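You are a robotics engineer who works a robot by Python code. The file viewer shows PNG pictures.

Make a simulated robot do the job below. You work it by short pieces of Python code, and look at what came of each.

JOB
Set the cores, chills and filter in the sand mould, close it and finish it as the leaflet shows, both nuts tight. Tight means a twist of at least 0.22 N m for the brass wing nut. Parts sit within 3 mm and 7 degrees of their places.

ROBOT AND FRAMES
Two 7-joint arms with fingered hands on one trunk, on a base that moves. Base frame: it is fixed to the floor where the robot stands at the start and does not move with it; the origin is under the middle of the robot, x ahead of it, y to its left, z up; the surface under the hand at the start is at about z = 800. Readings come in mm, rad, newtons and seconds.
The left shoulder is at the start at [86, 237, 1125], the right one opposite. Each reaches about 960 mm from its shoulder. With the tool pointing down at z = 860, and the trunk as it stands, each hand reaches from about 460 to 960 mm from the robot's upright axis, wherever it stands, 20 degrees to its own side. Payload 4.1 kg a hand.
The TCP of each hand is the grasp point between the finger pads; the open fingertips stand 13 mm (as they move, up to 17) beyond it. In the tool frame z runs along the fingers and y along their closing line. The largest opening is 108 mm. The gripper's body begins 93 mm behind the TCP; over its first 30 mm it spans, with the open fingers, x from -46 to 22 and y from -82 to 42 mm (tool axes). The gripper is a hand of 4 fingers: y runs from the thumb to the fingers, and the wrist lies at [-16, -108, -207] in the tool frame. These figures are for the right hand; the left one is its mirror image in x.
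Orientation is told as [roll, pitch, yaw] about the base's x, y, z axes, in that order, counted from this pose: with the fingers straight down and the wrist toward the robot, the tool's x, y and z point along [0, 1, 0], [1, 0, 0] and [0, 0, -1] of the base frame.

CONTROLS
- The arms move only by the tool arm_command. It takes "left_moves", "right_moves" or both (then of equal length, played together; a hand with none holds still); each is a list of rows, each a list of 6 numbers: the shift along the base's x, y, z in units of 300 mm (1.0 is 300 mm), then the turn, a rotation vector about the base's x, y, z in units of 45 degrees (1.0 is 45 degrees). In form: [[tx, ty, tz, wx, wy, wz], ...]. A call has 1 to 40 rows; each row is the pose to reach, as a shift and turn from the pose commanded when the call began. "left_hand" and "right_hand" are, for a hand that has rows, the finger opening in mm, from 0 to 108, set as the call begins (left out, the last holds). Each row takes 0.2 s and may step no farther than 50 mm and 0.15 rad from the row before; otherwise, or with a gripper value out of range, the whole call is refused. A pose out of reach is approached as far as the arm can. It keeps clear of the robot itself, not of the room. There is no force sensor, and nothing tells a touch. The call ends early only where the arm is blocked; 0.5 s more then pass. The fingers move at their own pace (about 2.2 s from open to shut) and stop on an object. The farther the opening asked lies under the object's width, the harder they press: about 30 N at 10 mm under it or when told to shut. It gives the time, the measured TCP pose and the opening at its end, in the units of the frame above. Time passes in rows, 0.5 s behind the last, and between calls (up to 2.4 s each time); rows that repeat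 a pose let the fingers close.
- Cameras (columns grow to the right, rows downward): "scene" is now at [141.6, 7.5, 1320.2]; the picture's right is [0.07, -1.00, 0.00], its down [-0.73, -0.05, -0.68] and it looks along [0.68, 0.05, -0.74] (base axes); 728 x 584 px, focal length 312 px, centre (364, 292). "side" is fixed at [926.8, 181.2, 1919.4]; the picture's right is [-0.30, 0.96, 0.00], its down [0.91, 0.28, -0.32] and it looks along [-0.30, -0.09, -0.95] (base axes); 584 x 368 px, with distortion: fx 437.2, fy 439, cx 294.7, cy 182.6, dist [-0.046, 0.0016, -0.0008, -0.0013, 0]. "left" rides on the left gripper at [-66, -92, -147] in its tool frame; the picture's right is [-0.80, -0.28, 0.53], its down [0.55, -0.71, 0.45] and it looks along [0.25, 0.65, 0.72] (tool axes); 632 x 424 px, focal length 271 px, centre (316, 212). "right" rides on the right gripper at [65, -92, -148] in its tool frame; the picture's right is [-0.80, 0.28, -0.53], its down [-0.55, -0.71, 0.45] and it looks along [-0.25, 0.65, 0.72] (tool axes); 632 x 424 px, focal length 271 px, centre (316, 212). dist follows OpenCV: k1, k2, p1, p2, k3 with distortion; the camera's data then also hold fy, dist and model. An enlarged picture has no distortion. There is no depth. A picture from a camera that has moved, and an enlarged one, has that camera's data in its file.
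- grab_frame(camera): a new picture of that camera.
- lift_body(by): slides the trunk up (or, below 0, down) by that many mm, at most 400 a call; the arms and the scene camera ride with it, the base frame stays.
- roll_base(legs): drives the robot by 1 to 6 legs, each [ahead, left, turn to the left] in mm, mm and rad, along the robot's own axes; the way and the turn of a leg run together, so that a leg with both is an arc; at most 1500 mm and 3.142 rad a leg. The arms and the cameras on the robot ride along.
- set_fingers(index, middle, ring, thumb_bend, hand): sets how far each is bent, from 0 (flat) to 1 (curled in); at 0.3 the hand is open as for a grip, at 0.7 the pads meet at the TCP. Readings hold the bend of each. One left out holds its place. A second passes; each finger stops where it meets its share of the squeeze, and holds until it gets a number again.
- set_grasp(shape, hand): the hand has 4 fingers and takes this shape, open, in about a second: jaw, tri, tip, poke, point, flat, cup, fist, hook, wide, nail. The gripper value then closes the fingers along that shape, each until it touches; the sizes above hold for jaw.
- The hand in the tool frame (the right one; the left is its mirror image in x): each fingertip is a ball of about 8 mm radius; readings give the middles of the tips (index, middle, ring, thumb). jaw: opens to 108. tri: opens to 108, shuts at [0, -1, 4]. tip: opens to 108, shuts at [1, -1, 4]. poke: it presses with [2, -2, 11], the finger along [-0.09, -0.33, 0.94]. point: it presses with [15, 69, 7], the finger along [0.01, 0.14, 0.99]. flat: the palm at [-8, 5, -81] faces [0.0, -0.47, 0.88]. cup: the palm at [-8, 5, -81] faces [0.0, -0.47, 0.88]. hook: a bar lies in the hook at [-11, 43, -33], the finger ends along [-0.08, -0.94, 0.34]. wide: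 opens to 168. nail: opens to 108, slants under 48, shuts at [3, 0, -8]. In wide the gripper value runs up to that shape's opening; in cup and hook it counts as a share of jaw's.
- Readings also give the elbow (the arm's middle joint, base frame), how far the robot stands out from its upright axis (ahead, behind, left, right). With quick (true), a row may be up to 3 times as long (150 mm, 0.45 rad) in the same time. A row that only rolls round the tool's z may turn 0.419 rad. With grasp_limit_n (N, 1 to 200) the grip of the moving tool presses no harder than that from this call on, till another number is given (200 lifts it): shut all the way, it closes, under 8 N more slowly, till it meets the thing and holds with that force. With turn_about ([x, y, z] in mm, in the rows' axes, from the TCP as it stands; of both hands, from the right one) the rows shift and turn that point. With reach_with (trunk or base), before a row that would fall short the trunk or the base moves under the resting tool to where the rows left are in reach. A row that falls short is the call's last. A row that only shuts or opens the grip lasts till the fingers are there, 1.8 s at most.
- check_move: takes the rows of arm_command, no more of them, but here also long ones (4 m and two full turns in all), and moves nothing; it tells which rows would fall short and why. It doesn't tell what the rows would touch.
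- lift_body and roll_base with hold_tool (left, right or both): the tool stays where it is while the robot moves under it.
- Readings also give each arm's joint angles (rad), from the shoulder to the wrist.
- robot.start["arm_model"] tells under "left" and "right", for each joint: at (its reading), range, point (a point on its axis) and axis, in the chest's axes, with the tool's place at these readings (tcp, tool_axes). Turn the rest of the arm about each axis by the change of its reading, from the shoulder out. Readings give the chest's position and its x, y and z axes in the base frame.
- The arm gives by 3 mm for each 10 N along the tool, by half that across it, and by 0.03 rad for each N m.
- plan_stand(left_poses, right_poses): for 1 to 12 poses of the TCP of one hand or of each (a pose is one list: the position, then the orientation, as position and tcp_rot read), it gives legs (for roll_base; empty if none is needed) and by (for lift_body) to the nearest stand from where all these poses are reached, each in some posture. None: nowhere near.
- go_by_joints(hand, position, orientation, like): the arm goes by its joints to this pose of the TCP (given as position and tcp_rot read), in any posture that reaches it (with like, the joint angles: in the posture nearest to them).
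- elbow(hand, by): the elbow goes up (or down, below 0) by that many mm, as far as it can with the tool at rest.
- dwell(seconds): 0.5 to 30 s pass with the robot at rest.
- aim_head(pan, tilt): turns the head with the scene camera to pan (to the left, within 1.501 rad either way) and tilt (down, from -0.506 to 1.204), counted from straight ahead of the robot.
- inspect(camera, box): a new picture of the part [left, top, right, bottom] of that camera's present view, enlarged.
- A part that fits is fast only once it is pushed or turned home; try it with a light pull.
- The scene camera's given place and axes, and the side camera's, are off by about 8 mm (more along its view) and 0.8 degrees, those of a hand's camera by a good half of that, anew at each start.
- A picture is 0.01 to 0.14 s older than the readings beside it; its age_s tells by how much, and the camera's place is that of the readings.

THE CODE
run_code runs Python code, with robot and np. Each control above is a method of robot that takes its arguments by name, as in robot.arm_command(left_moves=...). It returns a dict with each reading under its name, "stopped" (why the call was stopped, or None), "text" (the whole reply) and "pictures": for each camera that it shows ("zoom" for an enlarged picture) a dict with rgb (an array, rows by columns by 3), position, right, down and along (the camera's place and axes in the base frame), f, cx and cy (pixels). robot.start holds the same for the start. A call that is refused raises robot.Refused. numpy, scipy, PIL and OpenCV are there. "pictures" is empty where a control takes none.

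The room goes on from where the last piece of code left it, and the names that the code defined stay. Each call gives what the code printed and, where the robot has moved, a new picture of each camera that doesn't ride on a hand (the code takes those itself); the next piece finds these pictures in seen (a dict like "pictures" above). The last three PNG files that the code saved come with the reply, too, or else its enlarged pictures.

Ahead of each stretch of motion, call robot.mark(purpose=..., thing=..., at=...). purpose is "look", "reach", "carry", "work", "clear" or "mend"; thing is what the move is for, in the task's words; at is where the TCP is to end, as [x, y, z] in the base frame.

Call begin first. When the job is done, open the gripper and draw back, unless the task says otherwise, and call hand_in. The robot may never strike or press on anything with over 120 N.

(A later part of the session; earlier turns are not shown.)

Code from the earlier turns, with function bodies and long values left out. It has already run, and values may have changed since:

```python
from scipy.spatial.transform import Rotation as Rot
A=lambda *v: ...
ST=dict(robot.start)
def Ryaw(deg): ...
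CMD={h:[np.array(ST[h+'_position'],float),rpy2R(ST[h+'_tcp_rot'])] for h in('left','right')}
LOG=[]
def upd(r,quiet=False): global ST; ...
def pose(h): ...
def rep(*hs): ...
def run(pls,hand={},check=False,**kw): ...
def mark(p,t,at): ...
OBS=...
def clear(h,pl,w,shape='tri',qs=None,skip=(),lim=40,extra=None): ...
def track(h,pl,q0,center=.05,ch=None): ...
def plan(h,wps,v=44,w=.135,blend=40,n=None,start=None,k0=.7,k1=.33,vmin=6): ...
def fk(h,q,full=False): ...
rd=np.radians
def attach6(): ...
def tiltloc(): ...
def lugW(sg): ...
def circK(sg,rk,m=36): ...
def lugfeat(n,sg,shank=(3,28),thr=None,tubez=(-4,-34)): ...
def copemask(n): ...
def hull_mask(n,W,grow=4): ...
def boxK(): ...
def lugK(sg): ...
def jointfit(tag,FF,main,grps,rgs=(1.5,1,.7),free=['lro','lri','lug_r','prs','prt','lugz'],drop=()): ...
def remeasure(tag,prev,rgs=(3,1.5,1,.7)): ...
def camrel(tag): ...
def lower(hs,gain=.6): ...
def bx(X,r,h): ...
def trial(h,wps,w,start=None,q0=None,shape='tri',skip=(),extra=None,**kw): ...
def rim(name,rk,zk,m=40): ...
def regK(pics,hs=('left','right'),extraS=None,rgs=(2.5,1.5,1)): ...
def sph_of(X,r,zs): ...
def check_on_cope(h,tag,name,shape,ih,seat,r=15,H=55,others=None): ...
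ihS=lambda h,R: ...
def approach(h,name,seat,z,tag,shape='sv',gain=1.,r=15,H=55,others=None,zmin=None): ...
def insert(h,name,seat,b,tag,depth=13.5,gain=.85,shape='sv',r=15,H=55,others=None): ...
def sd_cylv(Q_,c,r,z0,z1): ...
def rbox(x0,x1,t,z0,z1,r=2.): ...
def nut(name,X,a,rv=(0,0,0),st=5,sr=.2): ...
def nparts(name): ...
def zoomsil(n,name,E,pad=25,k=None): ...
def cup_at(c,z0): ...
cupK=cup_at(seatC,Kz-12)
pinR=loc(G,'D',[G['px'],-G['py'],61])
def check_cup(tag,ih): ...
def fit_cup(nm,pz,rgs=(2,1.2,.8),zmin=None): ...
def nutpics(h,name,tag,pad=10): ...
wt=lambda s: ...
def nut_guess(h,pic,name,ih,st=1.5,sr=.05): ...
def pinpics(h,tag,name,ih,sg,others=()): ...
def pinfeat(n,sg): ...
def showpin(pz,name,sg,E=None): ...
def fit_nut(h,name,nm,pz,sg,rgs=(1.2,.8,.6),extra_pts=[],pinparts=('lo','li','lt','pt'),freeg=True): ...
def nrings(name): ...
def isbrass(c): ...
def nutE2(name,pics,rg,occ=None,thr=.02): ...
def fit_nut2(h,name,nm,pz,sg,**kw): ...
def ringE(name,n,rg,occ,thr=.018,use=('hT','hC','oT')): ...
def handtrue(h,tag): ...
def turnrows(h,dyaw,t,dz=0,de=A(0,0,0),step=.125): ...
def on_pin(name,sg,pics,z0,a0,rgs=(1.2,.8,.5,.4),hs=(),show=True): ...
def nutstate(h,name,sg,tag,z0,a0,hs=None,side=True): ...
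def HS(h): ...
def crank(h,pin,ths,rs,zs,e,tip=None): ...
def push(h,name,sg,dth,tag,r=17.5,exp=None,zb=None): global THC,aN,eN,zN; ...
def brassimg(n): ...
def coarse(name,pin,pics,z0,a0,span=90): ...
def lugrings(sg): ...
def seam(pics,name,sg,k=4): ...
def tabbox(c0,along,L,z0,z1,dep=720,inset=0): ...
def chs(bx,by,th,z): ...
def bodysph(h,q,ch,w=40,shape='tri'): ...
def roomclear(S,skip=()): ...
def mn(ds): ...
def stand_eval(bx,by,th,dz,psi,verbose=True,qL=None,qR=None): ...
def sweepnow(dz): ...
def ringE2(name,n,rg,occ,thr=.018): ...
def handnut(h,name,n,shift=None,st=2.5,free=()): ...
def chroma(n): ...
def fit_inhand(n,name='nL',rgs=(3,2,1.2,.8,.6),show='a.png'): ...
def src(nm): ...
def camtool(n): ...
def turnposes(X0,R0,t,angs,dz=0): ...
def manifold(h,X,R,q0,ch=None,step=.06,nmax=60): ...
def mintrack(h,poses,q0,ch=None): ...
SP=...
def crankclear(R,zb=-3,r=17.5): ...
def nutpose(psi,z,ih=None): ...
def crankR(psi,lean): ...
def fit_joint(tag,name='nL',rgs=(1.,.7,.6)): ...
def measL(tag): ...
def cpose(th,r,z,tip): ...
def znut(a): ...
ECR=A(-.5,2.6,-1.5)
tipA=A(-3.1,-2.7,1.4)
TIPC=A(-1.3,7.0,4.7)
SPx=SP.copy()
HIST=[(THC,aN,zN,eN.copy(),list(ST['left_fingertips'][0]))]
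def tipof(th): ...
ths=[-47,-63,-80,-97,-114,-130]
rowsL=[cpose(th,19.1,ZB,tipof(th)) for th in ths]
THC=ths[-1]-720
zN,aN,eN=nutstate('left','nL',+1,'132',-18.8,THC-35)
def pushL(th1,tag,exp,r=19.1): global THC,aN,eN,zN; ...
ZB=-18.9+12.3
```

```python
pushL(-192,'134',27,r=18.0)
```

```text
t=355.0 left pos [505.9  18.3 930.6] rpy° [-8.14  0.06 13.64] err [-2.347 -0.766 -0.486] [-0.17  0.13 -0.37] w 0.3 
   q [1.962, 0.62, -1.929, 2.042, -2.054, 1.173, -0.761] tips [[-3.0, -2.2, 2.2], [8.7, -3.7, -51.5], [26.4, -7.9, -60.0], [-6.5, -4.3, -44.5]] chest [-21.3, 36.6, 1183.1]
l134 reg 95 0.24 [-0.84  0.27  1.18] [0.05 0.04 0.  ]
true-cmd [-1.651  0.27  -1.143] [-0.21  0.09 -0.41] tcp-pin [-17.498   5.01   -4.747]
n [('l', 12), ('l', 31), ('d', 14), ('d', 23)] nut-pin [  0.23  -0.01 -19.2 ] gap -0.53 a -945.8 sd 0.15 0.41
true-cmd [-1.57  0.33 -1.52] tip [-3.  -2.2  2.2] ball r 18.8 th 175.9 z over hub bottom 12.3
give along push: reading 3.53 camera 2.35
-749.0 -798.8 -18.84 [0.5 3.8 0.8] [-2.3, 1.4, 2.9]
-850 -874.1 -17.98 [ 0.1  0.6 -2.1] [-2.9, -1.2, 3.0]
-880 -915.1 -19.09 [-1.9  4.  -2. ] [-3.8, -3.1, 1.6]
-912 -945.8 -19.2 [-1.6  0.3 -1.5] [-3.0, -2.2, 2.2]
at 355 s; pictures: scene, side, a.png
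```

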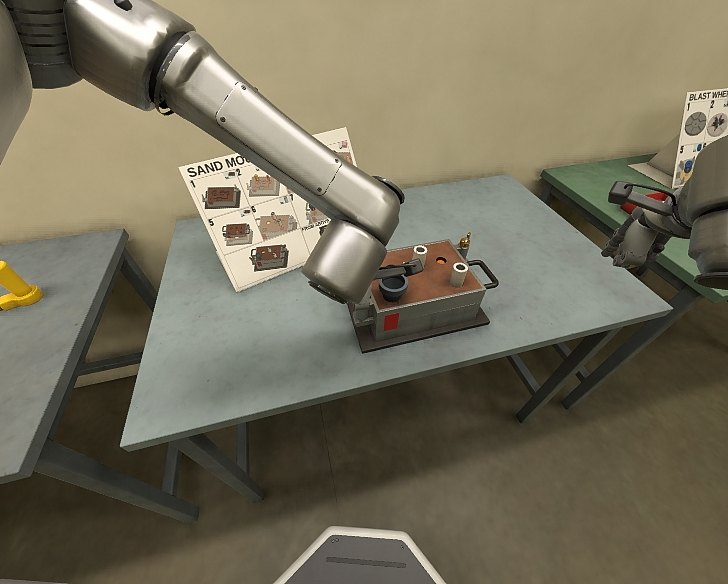

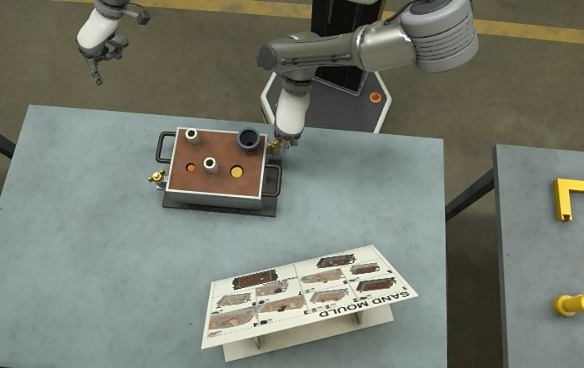

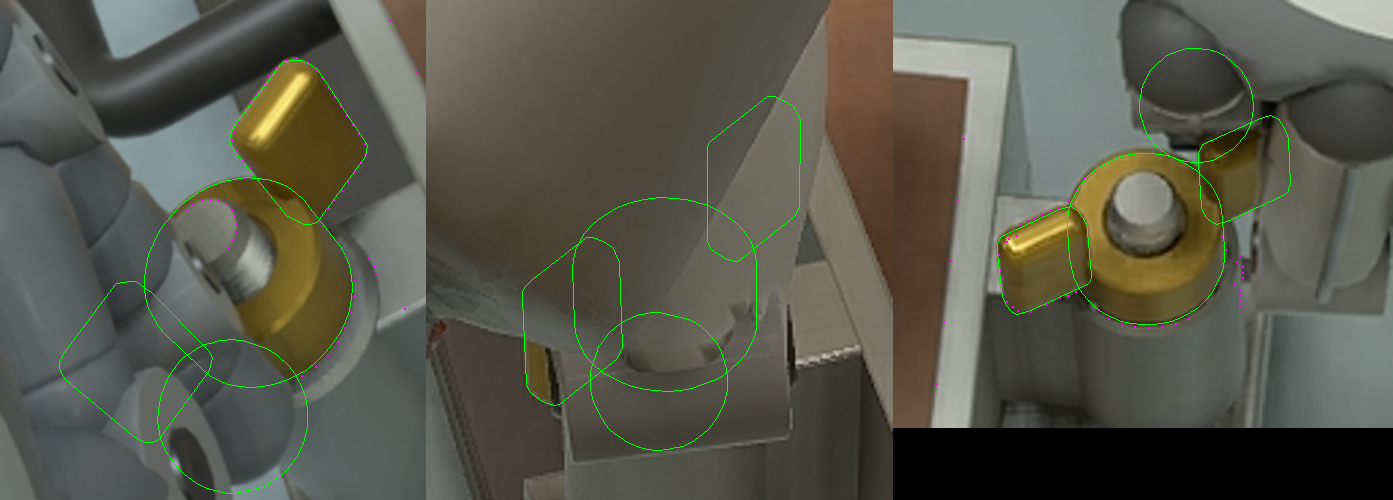

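```python
def pushline(d,phi,tag,exp):
    global zN,aN,eN
    X,R=CMD['left']; u0=A(np.cos(rd(phi)),np.sin(rd(phi)),0); rowsL=[(X+u0*d*k,R) for k in(.4,.75,1.)]; mark('work','left wing nut: tighten it',rowsL[-1][0])
    run({'left':rowsL}); rep('left')
    zN,aN,eN=nutstate('left','nL',+1,tag,-19.2,aN-exp); HIST.append((THC,aN,zN,eN.copy(),list(ST['left_fingertips'][0])))
    er=pose('left')[0]-CMD['left'][0]; ph=rd(aN-90); u=A(np.cos(ph),np.sin(ph),0)
    print('give along push: reading',(-(er-A(-.5,2.4,-.5))@u).round(2),'camera',(-(eN-ECR)@u).round(2))
    for t,a,z,e,tp in HIST: print(round(t,1),round(a,1),round(z,2),e.round(1),tp)
pushline(8,46,'135',10)
```

```text
t=355.9 left pos [508.2  21.7 931.7] rpy° [-8.14  0.   13.41] err [-5.604 -3.121  0.614] [-0.16  0.07 -0.6 ] w 0.3 
   q [1.958, 0.635, -1.934, 2.042, -2.061, 1.161, -0.773] tips [[-2.9, -2.6, 1.7], [8.7, -3.7, -51.5], [26.4, -7.9, -60.0], [-6.5, -4.3, -44.5]] chest [-22.1, 36.8, 1183.0]
l135 reg 95 0.26 [ 1.64  0.83 -0.73] [ 0.07  0.1  -0.  ]
true-cmd [-6.639 -4.907  0.01 ] [-0.24  0.03 -0.68] tcp-pin [-16.929   5.587  -3.594]
n [('l', 14), ('l', 29), ('d', 15), ('d', 26)] nut-pin [  0.2   -0.02 -19.46] gap -0.8 a -957.2 sd 0.14 0.4
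true-cmd [-6.58 -4.88 -0.4 ] tip [-2.9 -2.6  1.7] ball r 18.8 th 173.9 z over hub bottom 14.2
give along push: reading 7.28 camera 9.16
-749.0 -798.8 -18.84 [0.5 3.8 0.8] [-2.3, 1.4, 2.9]
-850 -874.1 -17.98 [ 0.1  0.6 -2.1] [-2.9, -1.2, 3.0]
-880 -915.1 -19.09 [-1.9  4.  -2. ] [-3.8, -3.1, 1.6]
-912 -945.8 -19.2 [-1.6  0.3 -1.5] [-3.0, -2.2, 2.2]
-912 -957.2 -19.46 [-6.6 -4.9 -0.4] [-2.9, -2.6, 1.7]
at 356 s; pictures: scene, side, a.png
```

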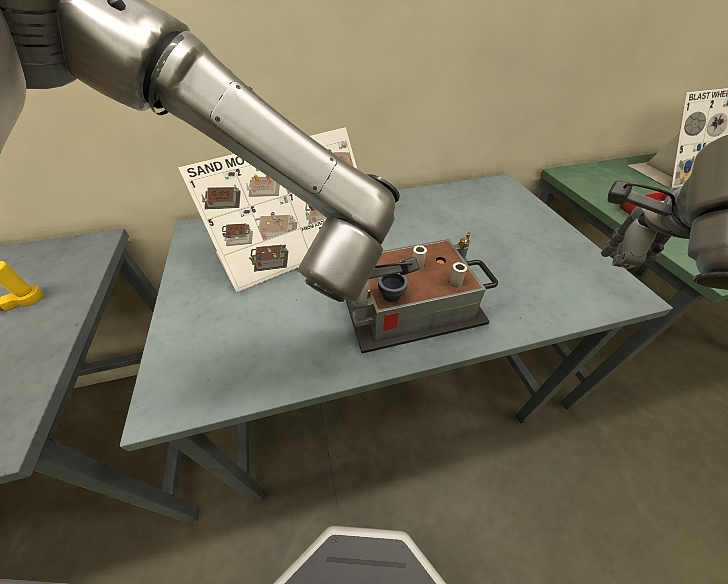

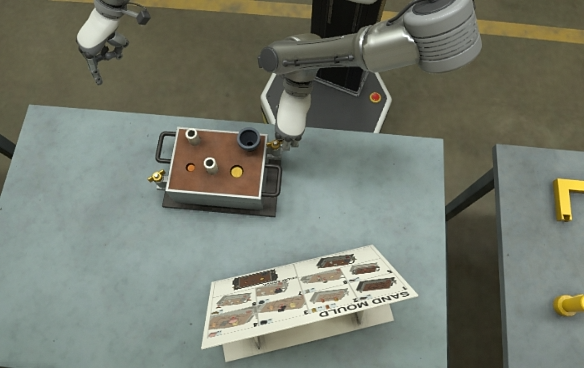

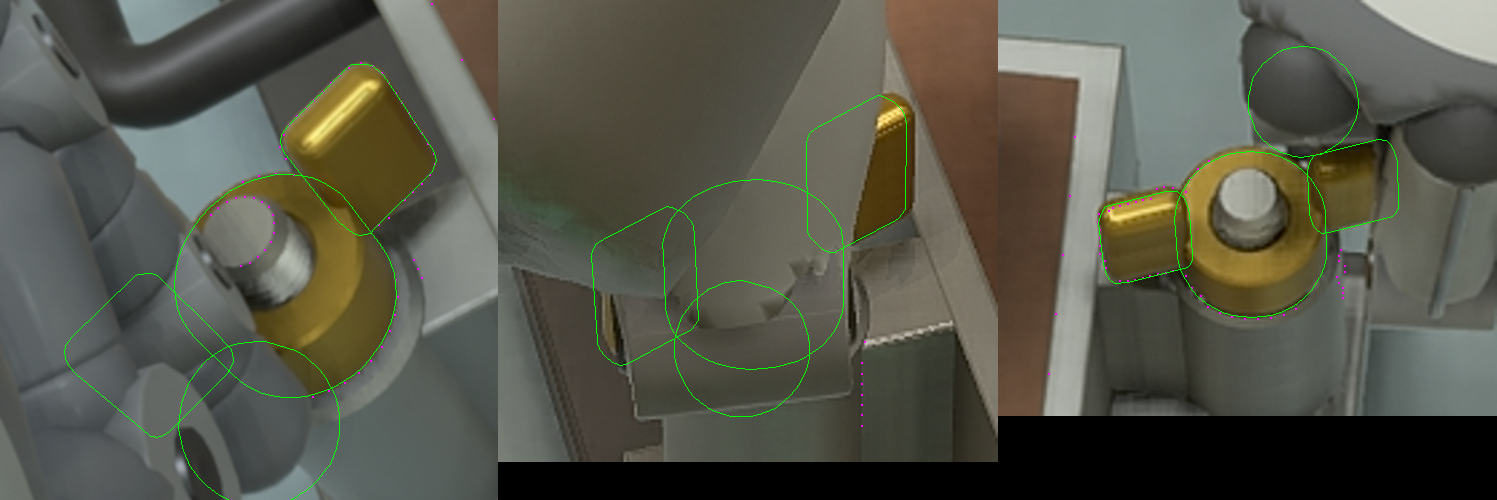

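```python
def inchest(L,h):
    c_=A(*L['chest position']); C_=np.array(L['chest axes']).T; x,r=fk(h,A(*L[h+'_joint angles'])); return c_,C_,x,r
for h,t0,t1 in(('left',336,357),('right',259,274)):
    print(h)
    for L in LOG:
        if t0<=L.get('clock',0)<=t1 and 'chest position' in L:
            c_,C_,x,r=inchest(L,h); rv=Rot.from_matrix(C_).as_rotvec()
            print(L['clock'],'base',L['robot x, y, heading'],'chest',c_,(rv*1000).round(1),'tcp',L[h+'_position'],'fk',(c_+C_@x).round(1),'tip',L[h+'_fingertips'][0])
```

```text
left
336.8 base [-24.4, 38.3, -0.104] chest [ -20.4   37.9 1182.6] [   1.7    3.6 -102.5] tcp [511.4, 26.3, 974.0] fk [507.1  26.6 976.7] tip [-2.1, 7.2, 4.6]
343.3 base [-24.3, 38.3, -0.104] chest [ -21.    40.6 1182.8] [   1.5    3.7 -102.4] tcp [539.3, 14.0, 937.3] fk [535.1  15.7 940. ] tip [-0.8, 5.9, 5.2]
347.6 base [-24.4, 38.6, -0.103] chest [ -22.8   43.8 1183.5] [  -2.4    1.5 -101.4] tcp [531.2, 17.8, 940.2] fk [526.3  16.5 943.7] tip [-3.1, -2.7, 1.4]
348.9 base [-24.3, 38.2, -0.104] chest [ -19.6   39.1 1182.2] [   1.6    3.8 -102.6] tcp [537.9, 21.1, 945.6] fk [535.4  20.8 947.1] tip [-3.1, -2.7, 1.4]
350.8 base [-24.4, 38.3, -0.104] chest [ -19.3   39.2 1182.2] [   1.5    4.1 -102.5] tcp [534.4, 5.3, 933.4] fk [531.7   4.7 935.7] tip [-2.3, 1.4, 2.9]
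352.5 base [-24.4, 38.2, -0.104] chest [ -19.5   38.7 1182.2] [   1.9    3.9 -102.6] tcp [513.8, 0.7, 929.4] fk [509.7   1.3 931.8] tip [-2.9, -1.2, 3.0]
353.6 base [-24.4, 38.2, -0.104] chest [ -21.    37.7 1183.2] [   2.2    3.6 -102.5] tcp [506.3, 11.8, 930.8] fk [503.2   9.5 933.8] tip [-3.8, -3.1, 1.6]
355.0 base [-24.4, 38.2, -0.104] chest [ -21.3   36.6 1183.1] [   2.9    3.2 -102.7] tcp [505.9, 18.3, 930.6] fk [502.5  17.8 933.2] tip [-3.0, -2.2, 2.2]
355.9 base [-24.4, 38.2, -0.104] chest [ -22.1   36.8 1183. ] [   3.8    2.3 -102.9] tcp [508.2, 21.7, 931.7] fk [505.4  22.2 933.1] tip [-2.9, -2.6, 1.7]
right
259.9 base [-6.3, 55.1, -0.056] chest [  -3.    52.8 1182.5] [  0.4   4.8 -57.9] tcp [676.6, -252.6, 931.8] fk [ 673.3 -253.   934.8] tip [2.4, 4.6, 3.5]
263.4 base [-6.2, 55.1, -0.056] chest [  -2.7   53.3 1184.4] [ -0.    5.1 -57.8] tcp [698.9, -248.2, 934.1] fk [ 694.9 -247.9  936.6] tip [1.8, 0.5, 3.0]
264.4 base [-6.3, 55.1, -0.056] chest [  -3.1   53.1 1184.4] [  0.2   4.7 -57.9] tcp [691.3, -251.8, 935.4] fk [ 687.3 -251.9  938.6] tip [1.8, 5.4, 4.7]
266.4 base [-6.3, 55.1, -0.056] chest [  -3.    53.  1184.4] [  0.3   4.9 -57.9] tcp [676.9, -243.0, 935.6] fk [ 673.6 -243.6  936.6] tip [1.6, 3.7, 4.5]
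267.4 base [-6.2, 55.1, -0.056] chest [  -2.2   52.1 1182.5] [  0.7   5.  -57.9] tcp [673.9, -239.7, 932.8] fk [ 670.8 -240.1  936.1] tip [1.9, 1.3, 3.7]
268.8 base [-6.3, 55.0, -0.056] chest [  -2.9   50.6 1182.9] [  1.2   4.8 -58. ] tcp [673.3, -229.7, 933.4] fk [ 670.1 -231.8  937.3] tip [1.9, 1.3, 3.7]
270.1 base [-6.3, 55.1, -0.056] chest [  -3.5   51.5 1183. ] [  1.7   3.7 -58.2] tcp [674.7, -223.6, 934.2] fk [ 671.5 -223.2  938.6] tip [1.6, 7.4, 4.4]
271.4 base [-6.4, 55.1, -0.056] chest [  -4.9   52.4 1183.1] [  0.    1.7 -58. ] tcp [671.1, -218.7, 936.2] fk [ 669.3 -218.9  939.4] tip [4.1, 13.3, 7.0]
272.2 base [-6.0, 55.1, -0.056] chest [  -2.2   52.9 1182.4] [  0.3   4.6 -57.7] tcp [663.3, -220.1, 935.0] fk [ 659.9 -220.8  937.3] tip [5.1, 22.0, 8.4]
273.8 base [-6.3, 55.1, -0.056] chest [  -2.7   53.2 1182.4] [  0.1   4.4 -57.9] tcp [668.6, -202.2, 937.4] fk [ 665.1 -204.1  939.9] tip [10.5, 44.6, 7.5]
at 356 s; pictures: none, as the robot has not moved
```

```python
pushline(4.2,45,'136',6)
def tilt(): return (Rot.from_matrix(np.array(ST['chest axes']).T).as_rotvec()*1000).round(1)
print(tilt())
```

```text
t=356.6 left pos [509.5  24.  929.5] rpy° [-8.14  0.   13.18] err [-7.274 -3.791 -1.586] [-0.16  0.07 -0.83] w 0.3 
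   q [1.957, 0.641, -1.937, 2.042, -2.063, 1.154, -0.78] tips [[-2.9, -3.8, 2.4], [8.7, -3.7, -51.5], [26.4, -7.9, -60.0], [-6.5, -4.3, -44.5]] chest [-23.1, 36.2, 1181.9]
l136 reg 95 0.23 [-0.66  0.93  1.03] [ 0.02  0.   -0.05]
true-cmd [-7.281 -2.66  -2.55 ] [-0.19  0.04 -0.81] tcp-pin [-14.601  10.805  -6.154]
n [('l', 15), ('l', 30), ('s', 8), ('d', 16), ('d', 27)] nut-pin [  0.07  -0.07 -19.39] gap -0.73 a -962.7 sd 0.13 0.4
true-cmd [-7.19 -2.66 -2.99] tip [-2.9 -3.8  2.4] ball r 18.8 th 158.7 z over hub bottom 10.8
give along push: reading 8.86 camera 8.36
-749.0 -798.8 -18.84 [0.5 3.8 0.8] [-2.3, 1.4, 2.9]
-850 -874.1 -17.98 [ 0.1  0.6 -2.1] [-2.9, -1.2, 3.0]
-880 -915.1 -19.09 [-1.9  4.  -2. ] [-3.8, -3.1, 1.6]
-912 -945.8 -19.2 [-1.6  0.3 -1.5] [-3.0, -2.2, 2.2]
-912 -957.2 -19.46 [-6.6 -4.9 -0.4] [-2.9, -2.6, 1.7]
-912 -962.7 -19.39 [-7.2 -2.7 -3. ] [-2.9, -3.8, 2.4]
[   4.3    1.6 -102.7]
at 357 s; pictures: scene, side, a.png
```

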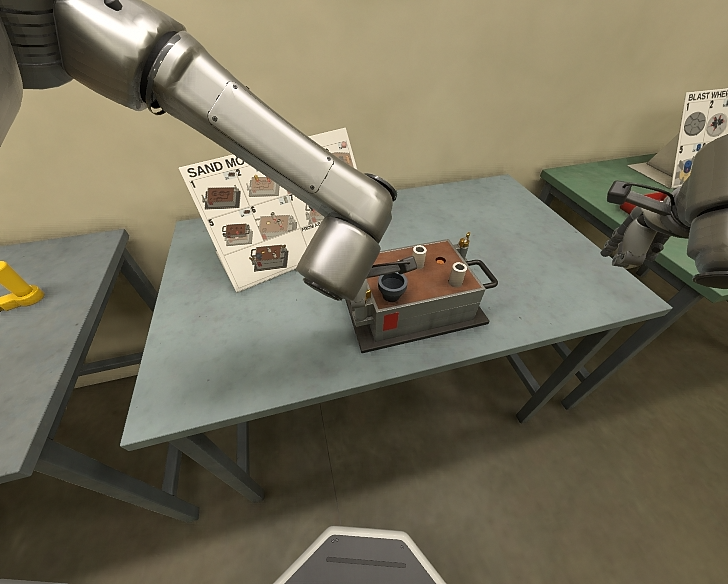

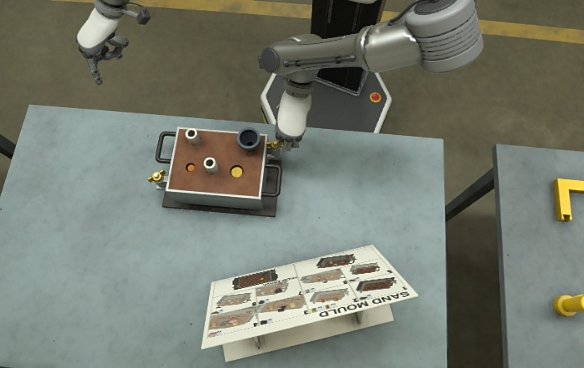

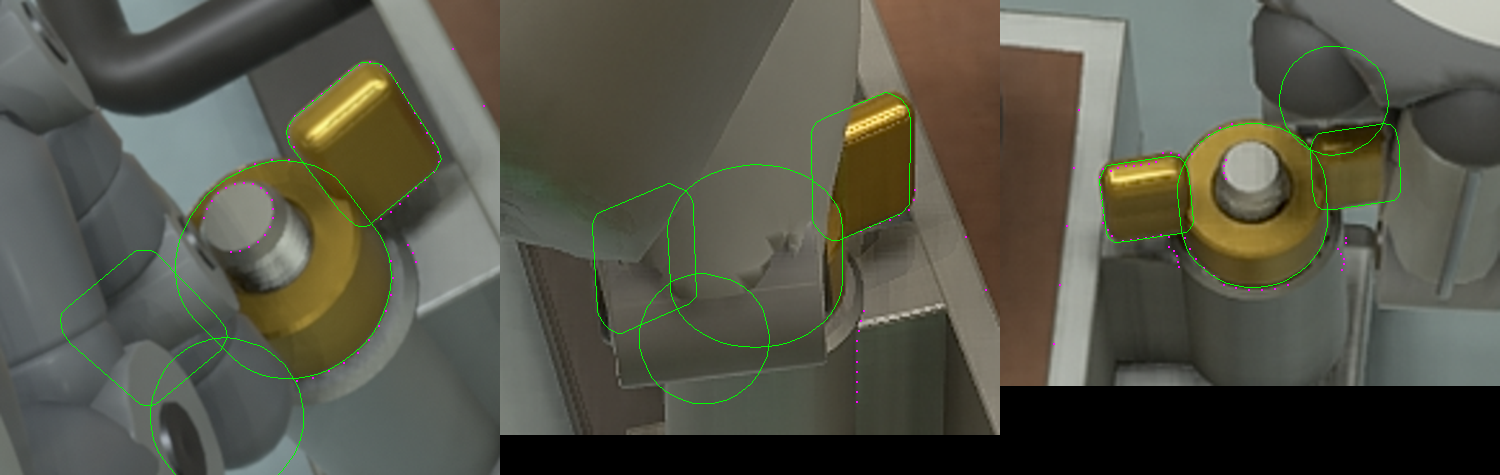

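```python
X,R=CMD['left']; u45=A(np.cos(rd(45)),np.sin(rd(45)),0); Xb=X-12.5*u45+A(-2,0,1)
PARKL=A(470,215,1015)
plL=[(X-6*u45,R),(Xb,R)]+plan('left',[(Xb+A(-3,-1,42),R),(PARKL,Ryaw(5))],start=(Xb,R),v=40,blend=22)
print(len(plL),clear('left',plL,2,'tip',skip=('pinL','NL')), min((cupK(SP[:,:3]@R_.T+X_)-SP[:,3]).min() for X_,R_ in plL))
RR=Ryaw(-38); tR0=A(2.5,3,4)
Xh=pinR+A(21*np.cos(rd(188)),21*np.sin(rd(188)),36)-RR@tR0
SPr=SP.copy(); SPr[:,0]*=-1
plR=plan('right',[(Xh+A(-10,-10,18),RR),(Xh,RR)],v=40,blend=20,n=len(plL)); qs,es=track('right',plR,ST['right_joint angles'])
print(len(plR),es.max(),qs[-1].round(2),clear('right',plR,100,'tip',qs=qs,extra=SPr))
Xp=pinR+A(19*np.cos(rd(165)),19*np.sin(rd(165)),-7)-RR@tR0
Q=SPr[:,:3]@RR.T+Xp; print({k:round(float((f(Q)-SPr[:,3]).min()),1) for k,f in OBS.items() if k in('cope','SR','SL','cup','hand+','hand-')})
Q=np.array([(12.6,49.9,6.2,8)]); print([((Q[:,:3]@R_.T+X_)[0]-pinR).round(0) for X_,R_ in plR[-4:]])
print(run({'left':plL,'right':plR},check=True)[:200])
```

```text
14 {'cope': (18.4, 1, 0), 'cup': (25.9, 1, 2)} 31.905567497155758
14 0.010560080020341632 [ 1.57  0.93 -1.65  1.84  1.01 -1.4   1.93] {'pinR': (32.4, 13, 27), 'SR': (31.8, 13, 16)}
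{'cope': 10.6, 'cup': 131.3, 'SR': 43.5, 'SL': 61.9, 'hand+': 214.4, 'hand-': 31.7}
[array([ 15., -32.,  45.]), array([ 19., -27.,  40.]), array([ 22., -25.,  35.]), array([ 22., -24.,  34.])]
every row is in reach
left fingertips at the last pose, as now bent (base frame): [[465.0, 213.0, 1012.0], [464.0, 225.0, 1065.0], [459.0, 243.0, 1074.0], [466.0, 211.0, 1058.0]]
right fingertips at t
at 357 s; pictures: scene, side
```

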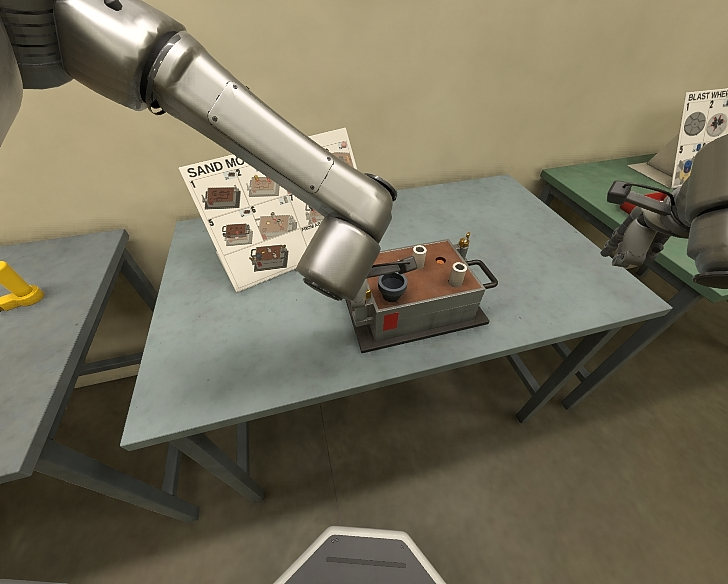

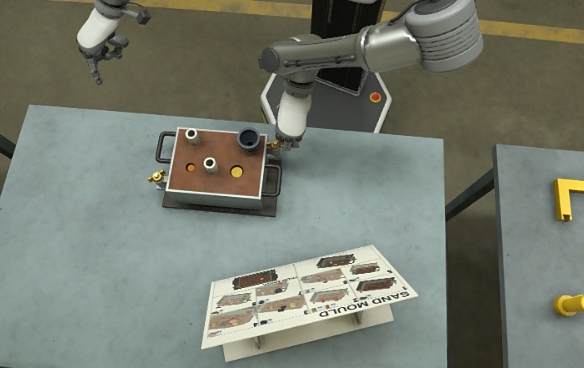

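```python
mark('clear','left wing nut: draw back',PARKL)
run({'left':plL}); rep('left')
upd(robot.set_grasp(shape='jaw',hand='left')); print(ST['left_gripper_width'],tilt())
a_t=aN
zL,aL,_=nutstate('left','nL',+1,'137',-19.4,aN)
```

```text
t=359.7 left pos [ 470.1  217.4 1014.5] rpy° [-0.29  0.23  5.21] err [ 0.1  2.4 -0.5] [-0.31  0.2   0.21] w 0.3 
   q [2.192, 1.271, -2.131, 2.374, -2.002, 1.061, -1.318] tips [[-3.6, 0.5, 3.4], [8.7, -3.7, -51.5], [26.4, -7.9, -60.0], [-5.3, -2.8, -44.6]] chest [-21.5, 39.1, 1182.8]
101.5 [   0.8    3.3 -102.5]
numpy/_core/fromnumeric.py:3860: RuntimeWarning: Mean of empty slice.
  return _methods._mean(a, axis=axis, dtype=dtype,
numpy/_core/_methods.py:144: RuntimeWarning: invalid value encountered in scalar divide
  ret = ret.dtype.type(ret / rcount)
l137 reg 0 nan [0. 0. 0.] [0. 0. 0.]
true-cmd [ 0.3  2.2 -0.6] [-0.31  0.2   0.21] tcp-pin [-53.794 202.874  79.71 ]
n [('s', 21), ('s', 27), ('s', 28), ('d', 21), ('d', 21), ('d', 27)] nut-pin [ -0.01  -0.06 -19.15] gap -0.49 a -962.7 sd 0.11 0.18
true-cmd [ 0.3  2.2 -0.6] tip [-7.3 56.9  5. ] ball r 200.8 th 89.0 z over hub bottom 93.7
at 361 s; pictures: scene, side, a.png
```

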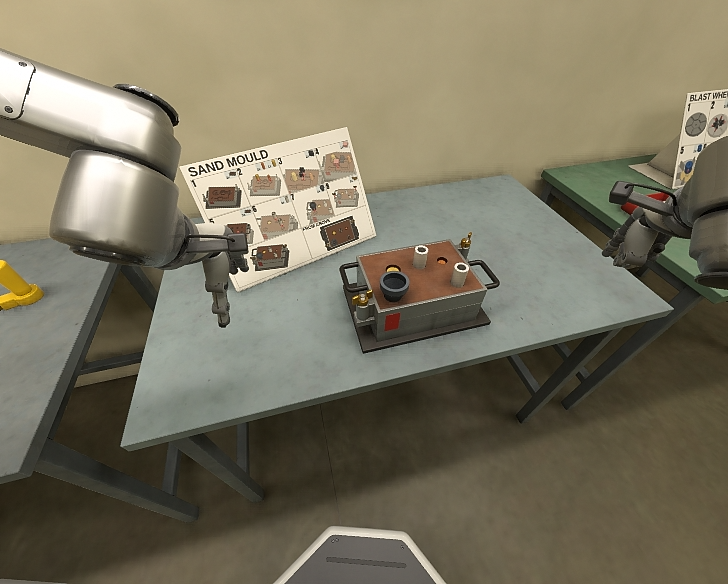

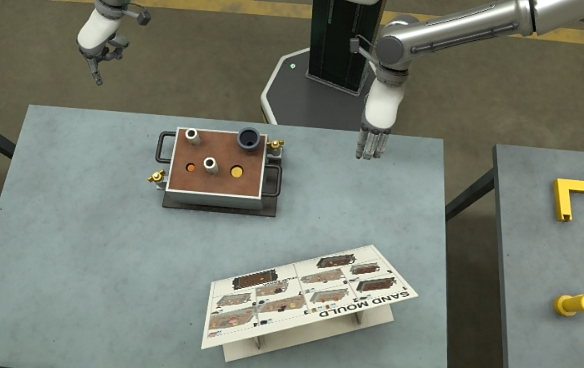

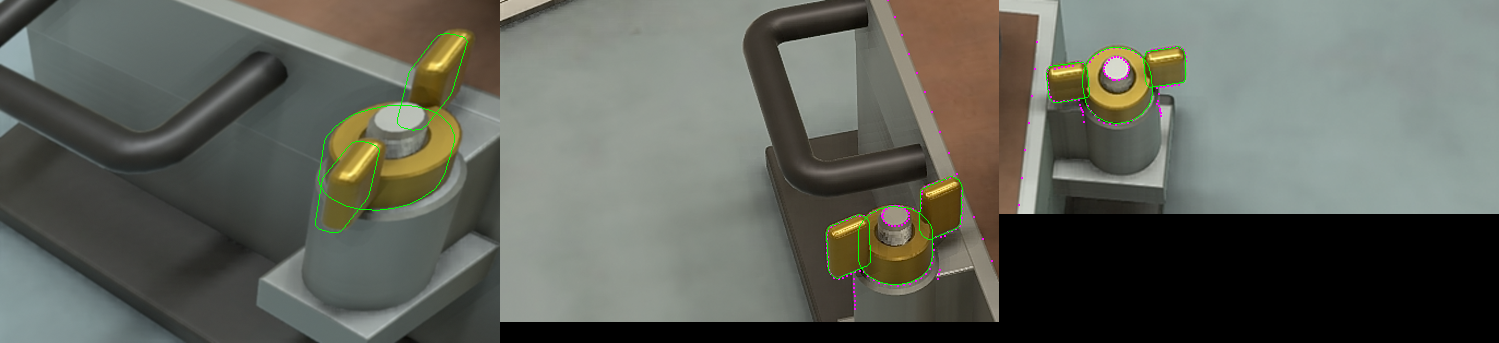

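```python
plR=plan('right',[(Xh+A(-10,-10,18),RR),(Xh,RR)],v=42,blend=20); print(len(plR))
mark('reach','right wing nut: fingertip behind its wing',Xh-A(0,0,42))
run({'right':plR},grasp_limit_n=200); rep('right')
upd(robot.set_grasp(shape='poke',hand='right')); rep('right'); print(tilt())
zN,aN,eN=nutstate('right','nR',-1,'138',-19.3,142.)
```

```text
12
t=364.2 right pos [ 666.6 -233.9  974.6] rpy° [  0.06   0.17 -38.1 ] err [ 0.495  0.498 -0.09 ] [ 0.15  0.1  -0.1 ] w 58.5 
   q [1.59, 0.951, -1.682, 1.874, 1.018, -1.375, 1.951] tips [[12.6, 49.9, 6.2], [-8.7, -4.1, -51.0], [-27.1, -8.8, -59.4], [6.0, -3.1, -44.3]] chest [-19.9, 41.3, 1182.8]
t=365.1 right pos [ 666.8 -233.9  974.5] rpy° [  0.06   0.17 -38.1 ] err [ 0.695  0.498 -0.19 ] [ 0.15  0.1  -0.1 ] w 0.1 
   q [1.59, 0.949, -1.682, 1.873, 1.018, -1.375, 1.951] tips [[3.0, -1.1, 3.2], [-8.7, -4.1, -51.0], [-27.1, -8.8, -59.4], [6.0, -3.1, -44.3]] chest [-19.9, 41.2, 1182.8]
[  -0.     4.1 -102.5]
r138 reg 82 0.13 [ 2.04  0.41 -0.11] [-0.01  0.01 -0.01]
true-cmd [-0.303 -1.109  0.814] [ 0.14  0.11 -0.11] tcp-pin [-25.002  -4.154  40.814]
n [('r', 25), ('r', 19), ('r', 18), ('s', 28), ('s', 8), ('s', 12), ('d', 22), ('d', 27), ('d', 22)] nut-pin [  0.15   0.16 -19.1 ] gap -0.44 a 142.1 sd 0.12 0.17
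true-cmd [-0.27 -1.22  0.51] tip [ 3.  -1.1  3.2] ball r 24.0 th -177.1 z over hub bottom 56.4
at 365 s; pictures: scene, side, a.png
```

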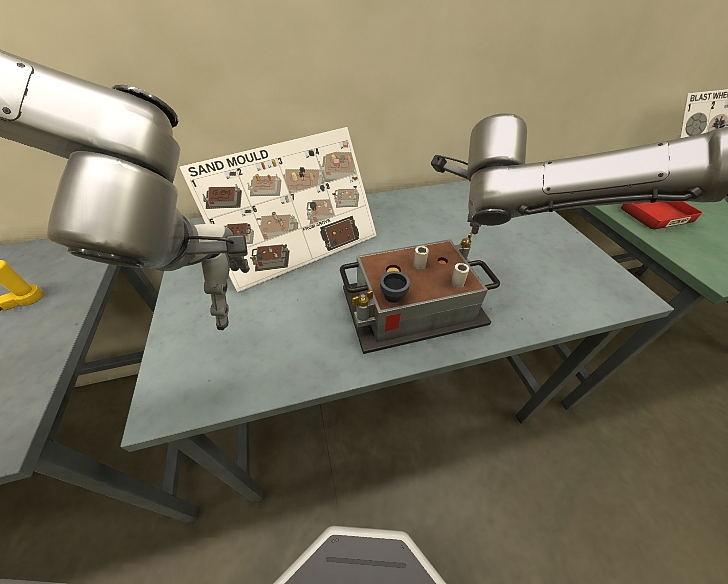

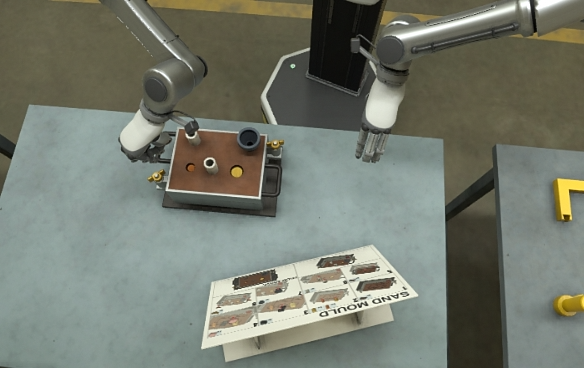

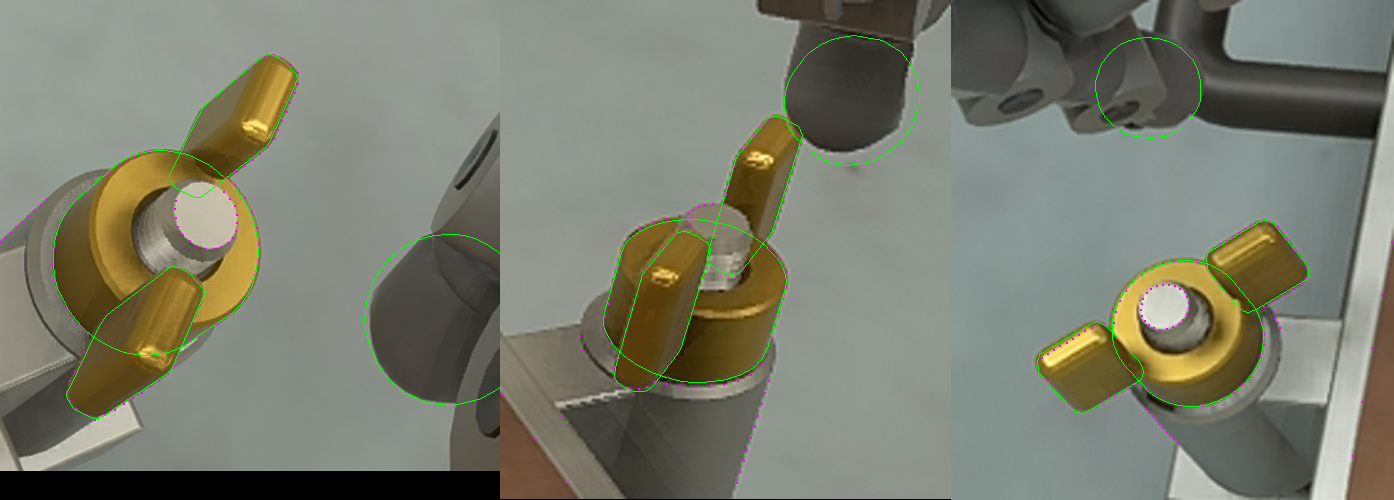

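```python
ECR=A(.1,-.3,.3); tipR=A(*ST['right_fingertips'][0]); RRc=CMD['right'][1]; tilt0=tilt()
wv=A(np.cos(rd(142.1)),np.sin(rd(142.1)),0); nv=A(np.cos(rd(52.1)),np.sin(rd(52.1)),0)
def rpose(s,l,z): return (pinR+wv*s+nv*l+A(0,0,z)-RRc@tipR-ECR,RRc)
rowsR=[rpose(17.8,-16,29),rpose(17.5,-16,14),rpose(17.3,-15.5,1),rpose(17.3,-13.5,-5),rpose(17.3,-10,-5.5),rpose(17.3,-6.5,-5.5),rpose(17.3,-3.5,-5.5),rpose(17.3,-1.5,-5.5)]
print([np.round(p[0]-CMD['right'][0],1) for p in rowsR])
mark('work','right wing nut: tighten it',rowsR[-1][0])
run({'right':rowsR}); rep('right')
zN,aN,eN=nutstate('right','nR',-1,'139',-19.2,134.)
er=pose('right')[0]-CMD['right'][0]; print('give reading',-(er-A(.5,.5,-.1))@nv,'camera',-(eN-ECR)@nv,'tilt',tilt(),tilt()-tilt0)
```

```text
[array([-0.3, -1.4, -8.1]), array([ -0. ,  -1.6, -23.1]), array([  0.4,  -1.3, -36.1]), array([  1.7,   0.3, -42.1]), array([  3.8,   3. , -42.6]), array([  6. ,   5.8, -42.6]), array([  7.8,   8.2, -42.6]), array([  9. ,   9.7, -42.6])]
t=367.1 right pos [ 670.3 -232.   930.2] rpy° [ -0.23   0.   -38.39] err [-4.851 -7.35  -1.89 ] [-0.18  0.14 -0.39] w 0.1 
   q [1.536, 0.894, -1.719, 1.82, 0.956, -1.344, 1.988] tips [[2.7, 0.9, 3.9], [-8.7, -4.1, -51.0], [-27.1, -8.8, -59.4], [6.0, -3.1, -44.3]] chest [-22.2, 38.3, 1182.1]
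r139 reg 81 0.14 [ 0.43  0.17 -0.12] [-0.    0.01  0.02]
true-cmd [-5.173 -7.642 -1.641] [-0.18  0.13 -0.41] tcp-pin [-20.826  -0.939  -4.241]
n [('r', 14), ('r', 12), ('r', 18), ('s', 7), ('d', 18), ('d', 17), ('d', 24)] nut-pin [  0.2    0.19 -19.06] gap -0.39 a 141.5 sd 0.17 0.24
true-cmd [-5.16 -7.77 -1.99] tip [2.7 0.9 3.9] ball r 18.4 th 178.5 z over hub bottom 10.6
give reading 9.481532281351269 camera 9.12640054353518 tilt [   1.9    2.2 -103.4] [ 1.9 -1.9 -0.9]
at 367 s; pictures: scene, side, a.png
```

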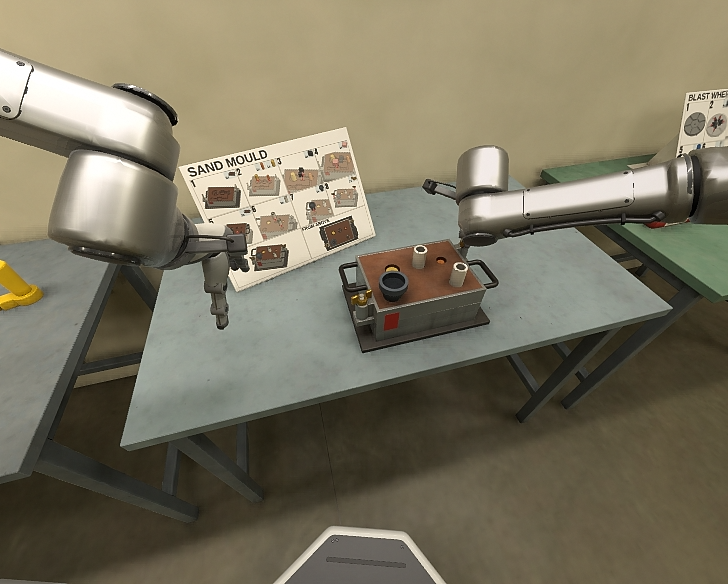

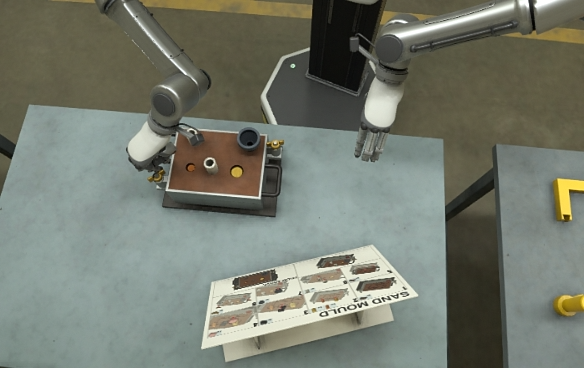

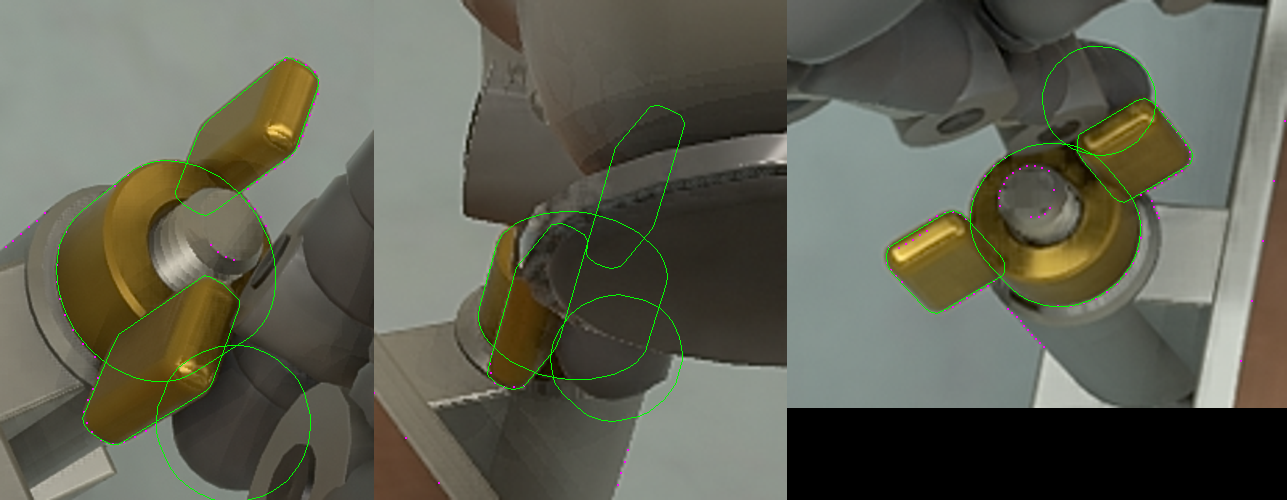

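```python
X,R=CMD['right']; d=nv*2.5+wv*1.0
mark('work','right wing nut: tighten it',X+d)
run({'right':[(X+d*.6,R),(X+d,R)]}); rep('right')
zN,aN,eN=nutstate('right','nR',-1,'140',-19.2,138.)
er=pose('right')[0]-CMD['right'][0]; print('give reading',-(er-A(.5,.5,-.1))@nv,'camera',-(eN-ECR)@nv,'tilt',tilt(),tilt()-tilt0)
```

```text
t=367.8 right pos [ 670.8 -232.3  929.9] rpy° [ -0.4   -0.06 -38.56] err [ -5.098 -10.237  -2.19 ] [-0.35  0.2  -0.56] w 0.1 
   q [1.536, 0.888, -1.719, 1.813, 0.96, -1.347, 1.988] tips [[1.9, 0.1, 2.9], [-8.7, -4.1, -51.0], [-27.1, -8.8, -59.4], [6.0, -3.1, -44.3]] chest [-22.3, 37.7, 1181.3]
r140 reg 82 0.14 [ 1.76  0.34 -1.23] [ 0.    0.01 -0.03]
true-cmd [ -6.313 -10.931  -0.479] [-0.37  0.22 -0.54] tcp-pin [-21.219  -1.642  -3.079]
n [('r', 14), ('r', 13), ('r', 18), ('s', 3), ('d', 18), ('d', 18), ('d', 25)] nut-pin [  0.18   0.15 -19.15] gap -0.49 a 141.1 sd 0.19 0.22
true-cmd [ -6.25 -11.04  -0.85] tip [1.9 0.1 2.9] ball r 19.9 th -179.0 z over hub bottom 12.8
give reading 11.911114906752209 camera 12.378227205434468 tilt [   2.6    1.7 -103.1] [ 2.6 -2.4 -0.6]
at 368 s; pictures: scene, side, a.png
```

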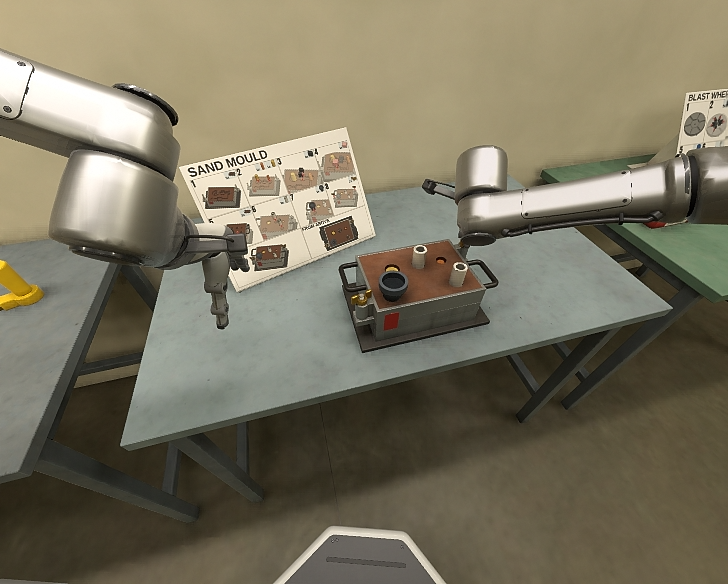

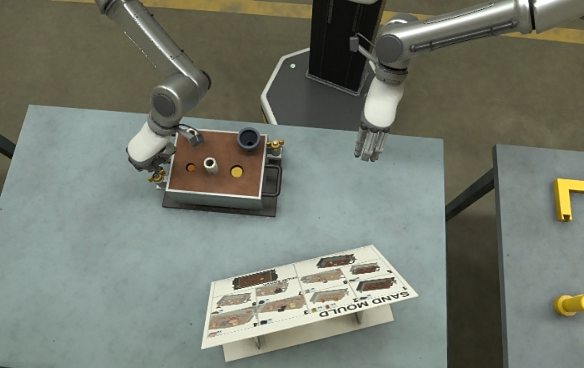

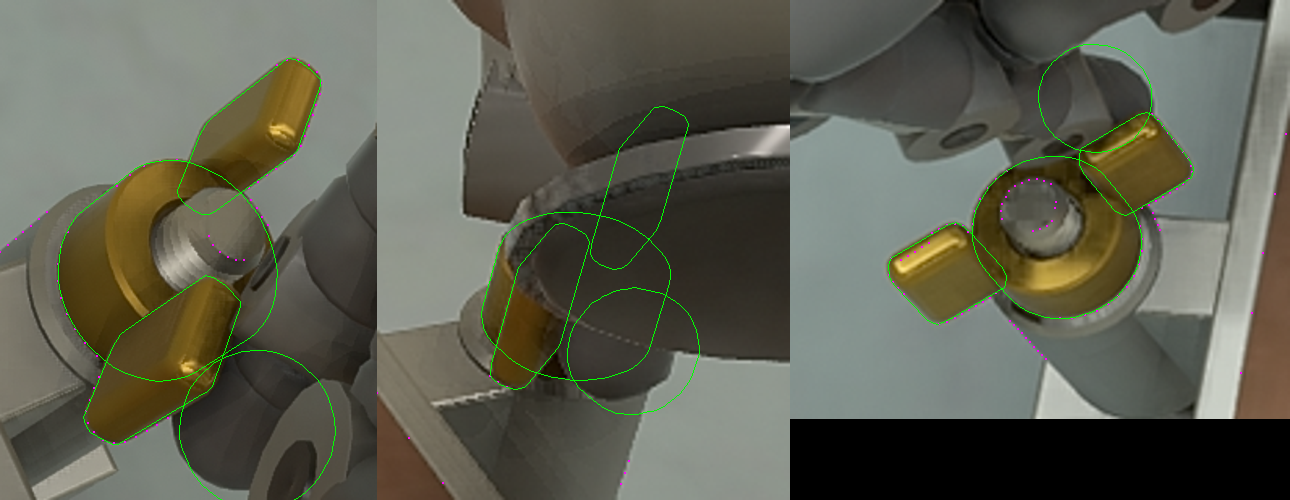

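```python
X,R=CMD['right']; Xb=X-15.5*nv+wv*.5+A(0,0,1); PARKR=A(540,-375,1020)
plR=[(X-7*nv,R),(Xb,R)]+plan('right',[(Xb-3*nv+A(0,0,48),R),(PARKR,Ryaw(-30))],start=(Xb,R),v=40,blend=22)
print(len(plR),{k:round(min(float((f(SPr[:,:3]@R_.T+X_)-SPr[:,3]).min()) for X_,R_ in plR),1) for k,f in OBS.items() if k in('cope','SR','SL','cup','hand-')})
mark('clear','right wing nut: draw back',PARKR)
run({'right':plR}); rep('right')
upd(robot.set_grasp(shape='jaw',hand='right')); print(ST['right_gripper_width'],ST['left_gripper_width'],tilt())
import warnings
with warnings.catch_warnings():
    warnings.simplefilter('ignore')
    zR,aR,_=nutstate('right','nR',-1,'141',-19.2,141.)
```

```text
14 {'cope': 12.0, 'cup': 133.3, 'SR': 44.1, 'SL': 63.1, 'hand-': 26.6}
t=370.9 right pos [ 540.4 -375.1 1018.9] rpy° [  0.11   0.   -29.85] err [ 0.4 -0.1 -1.1] [ 0.1  -0.06  0.15] w 0.1 
   q [1.567, 1.501, -1.691, 2.267, 0.949, -1.22, 1.705] tips [[2.9, -0.1, 2.6], [-8.7, -4.1, -51.0], [-27.1, -8.8, -59.4], [6.0, -3.1, -44.3]] chest [-20.8, 39.7, 1183.0]
103.2 104.6 [   0.7    3.5 -102.5]
r141 reg 6 0.03 [ 0.06 -0.    0.05] [-0.  0.  0.]
true-cmd [ 0.614  0.017 -1.203] [ 0.1  -0.06  0.15] tcp-pin [-150.191 -143.631   84.108]
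n [('r', 12), ('r', 30), ('s', 28), ('s', 8), ('s', 17), ('d', 20), ('d', 27), ('d', 23)] nut-pin [  0.16  -0.06 -19.58] gap -0.92 a 141.6 sd 0.1 0.19
true-cmd [ 0.6   0.07 -2.4 ] tip [ 6.3 56.9  5.8] ball r 193.1 th -120.4 z over hub bottom 96.7
at 372 s; pictures: scene, side, a.png
```

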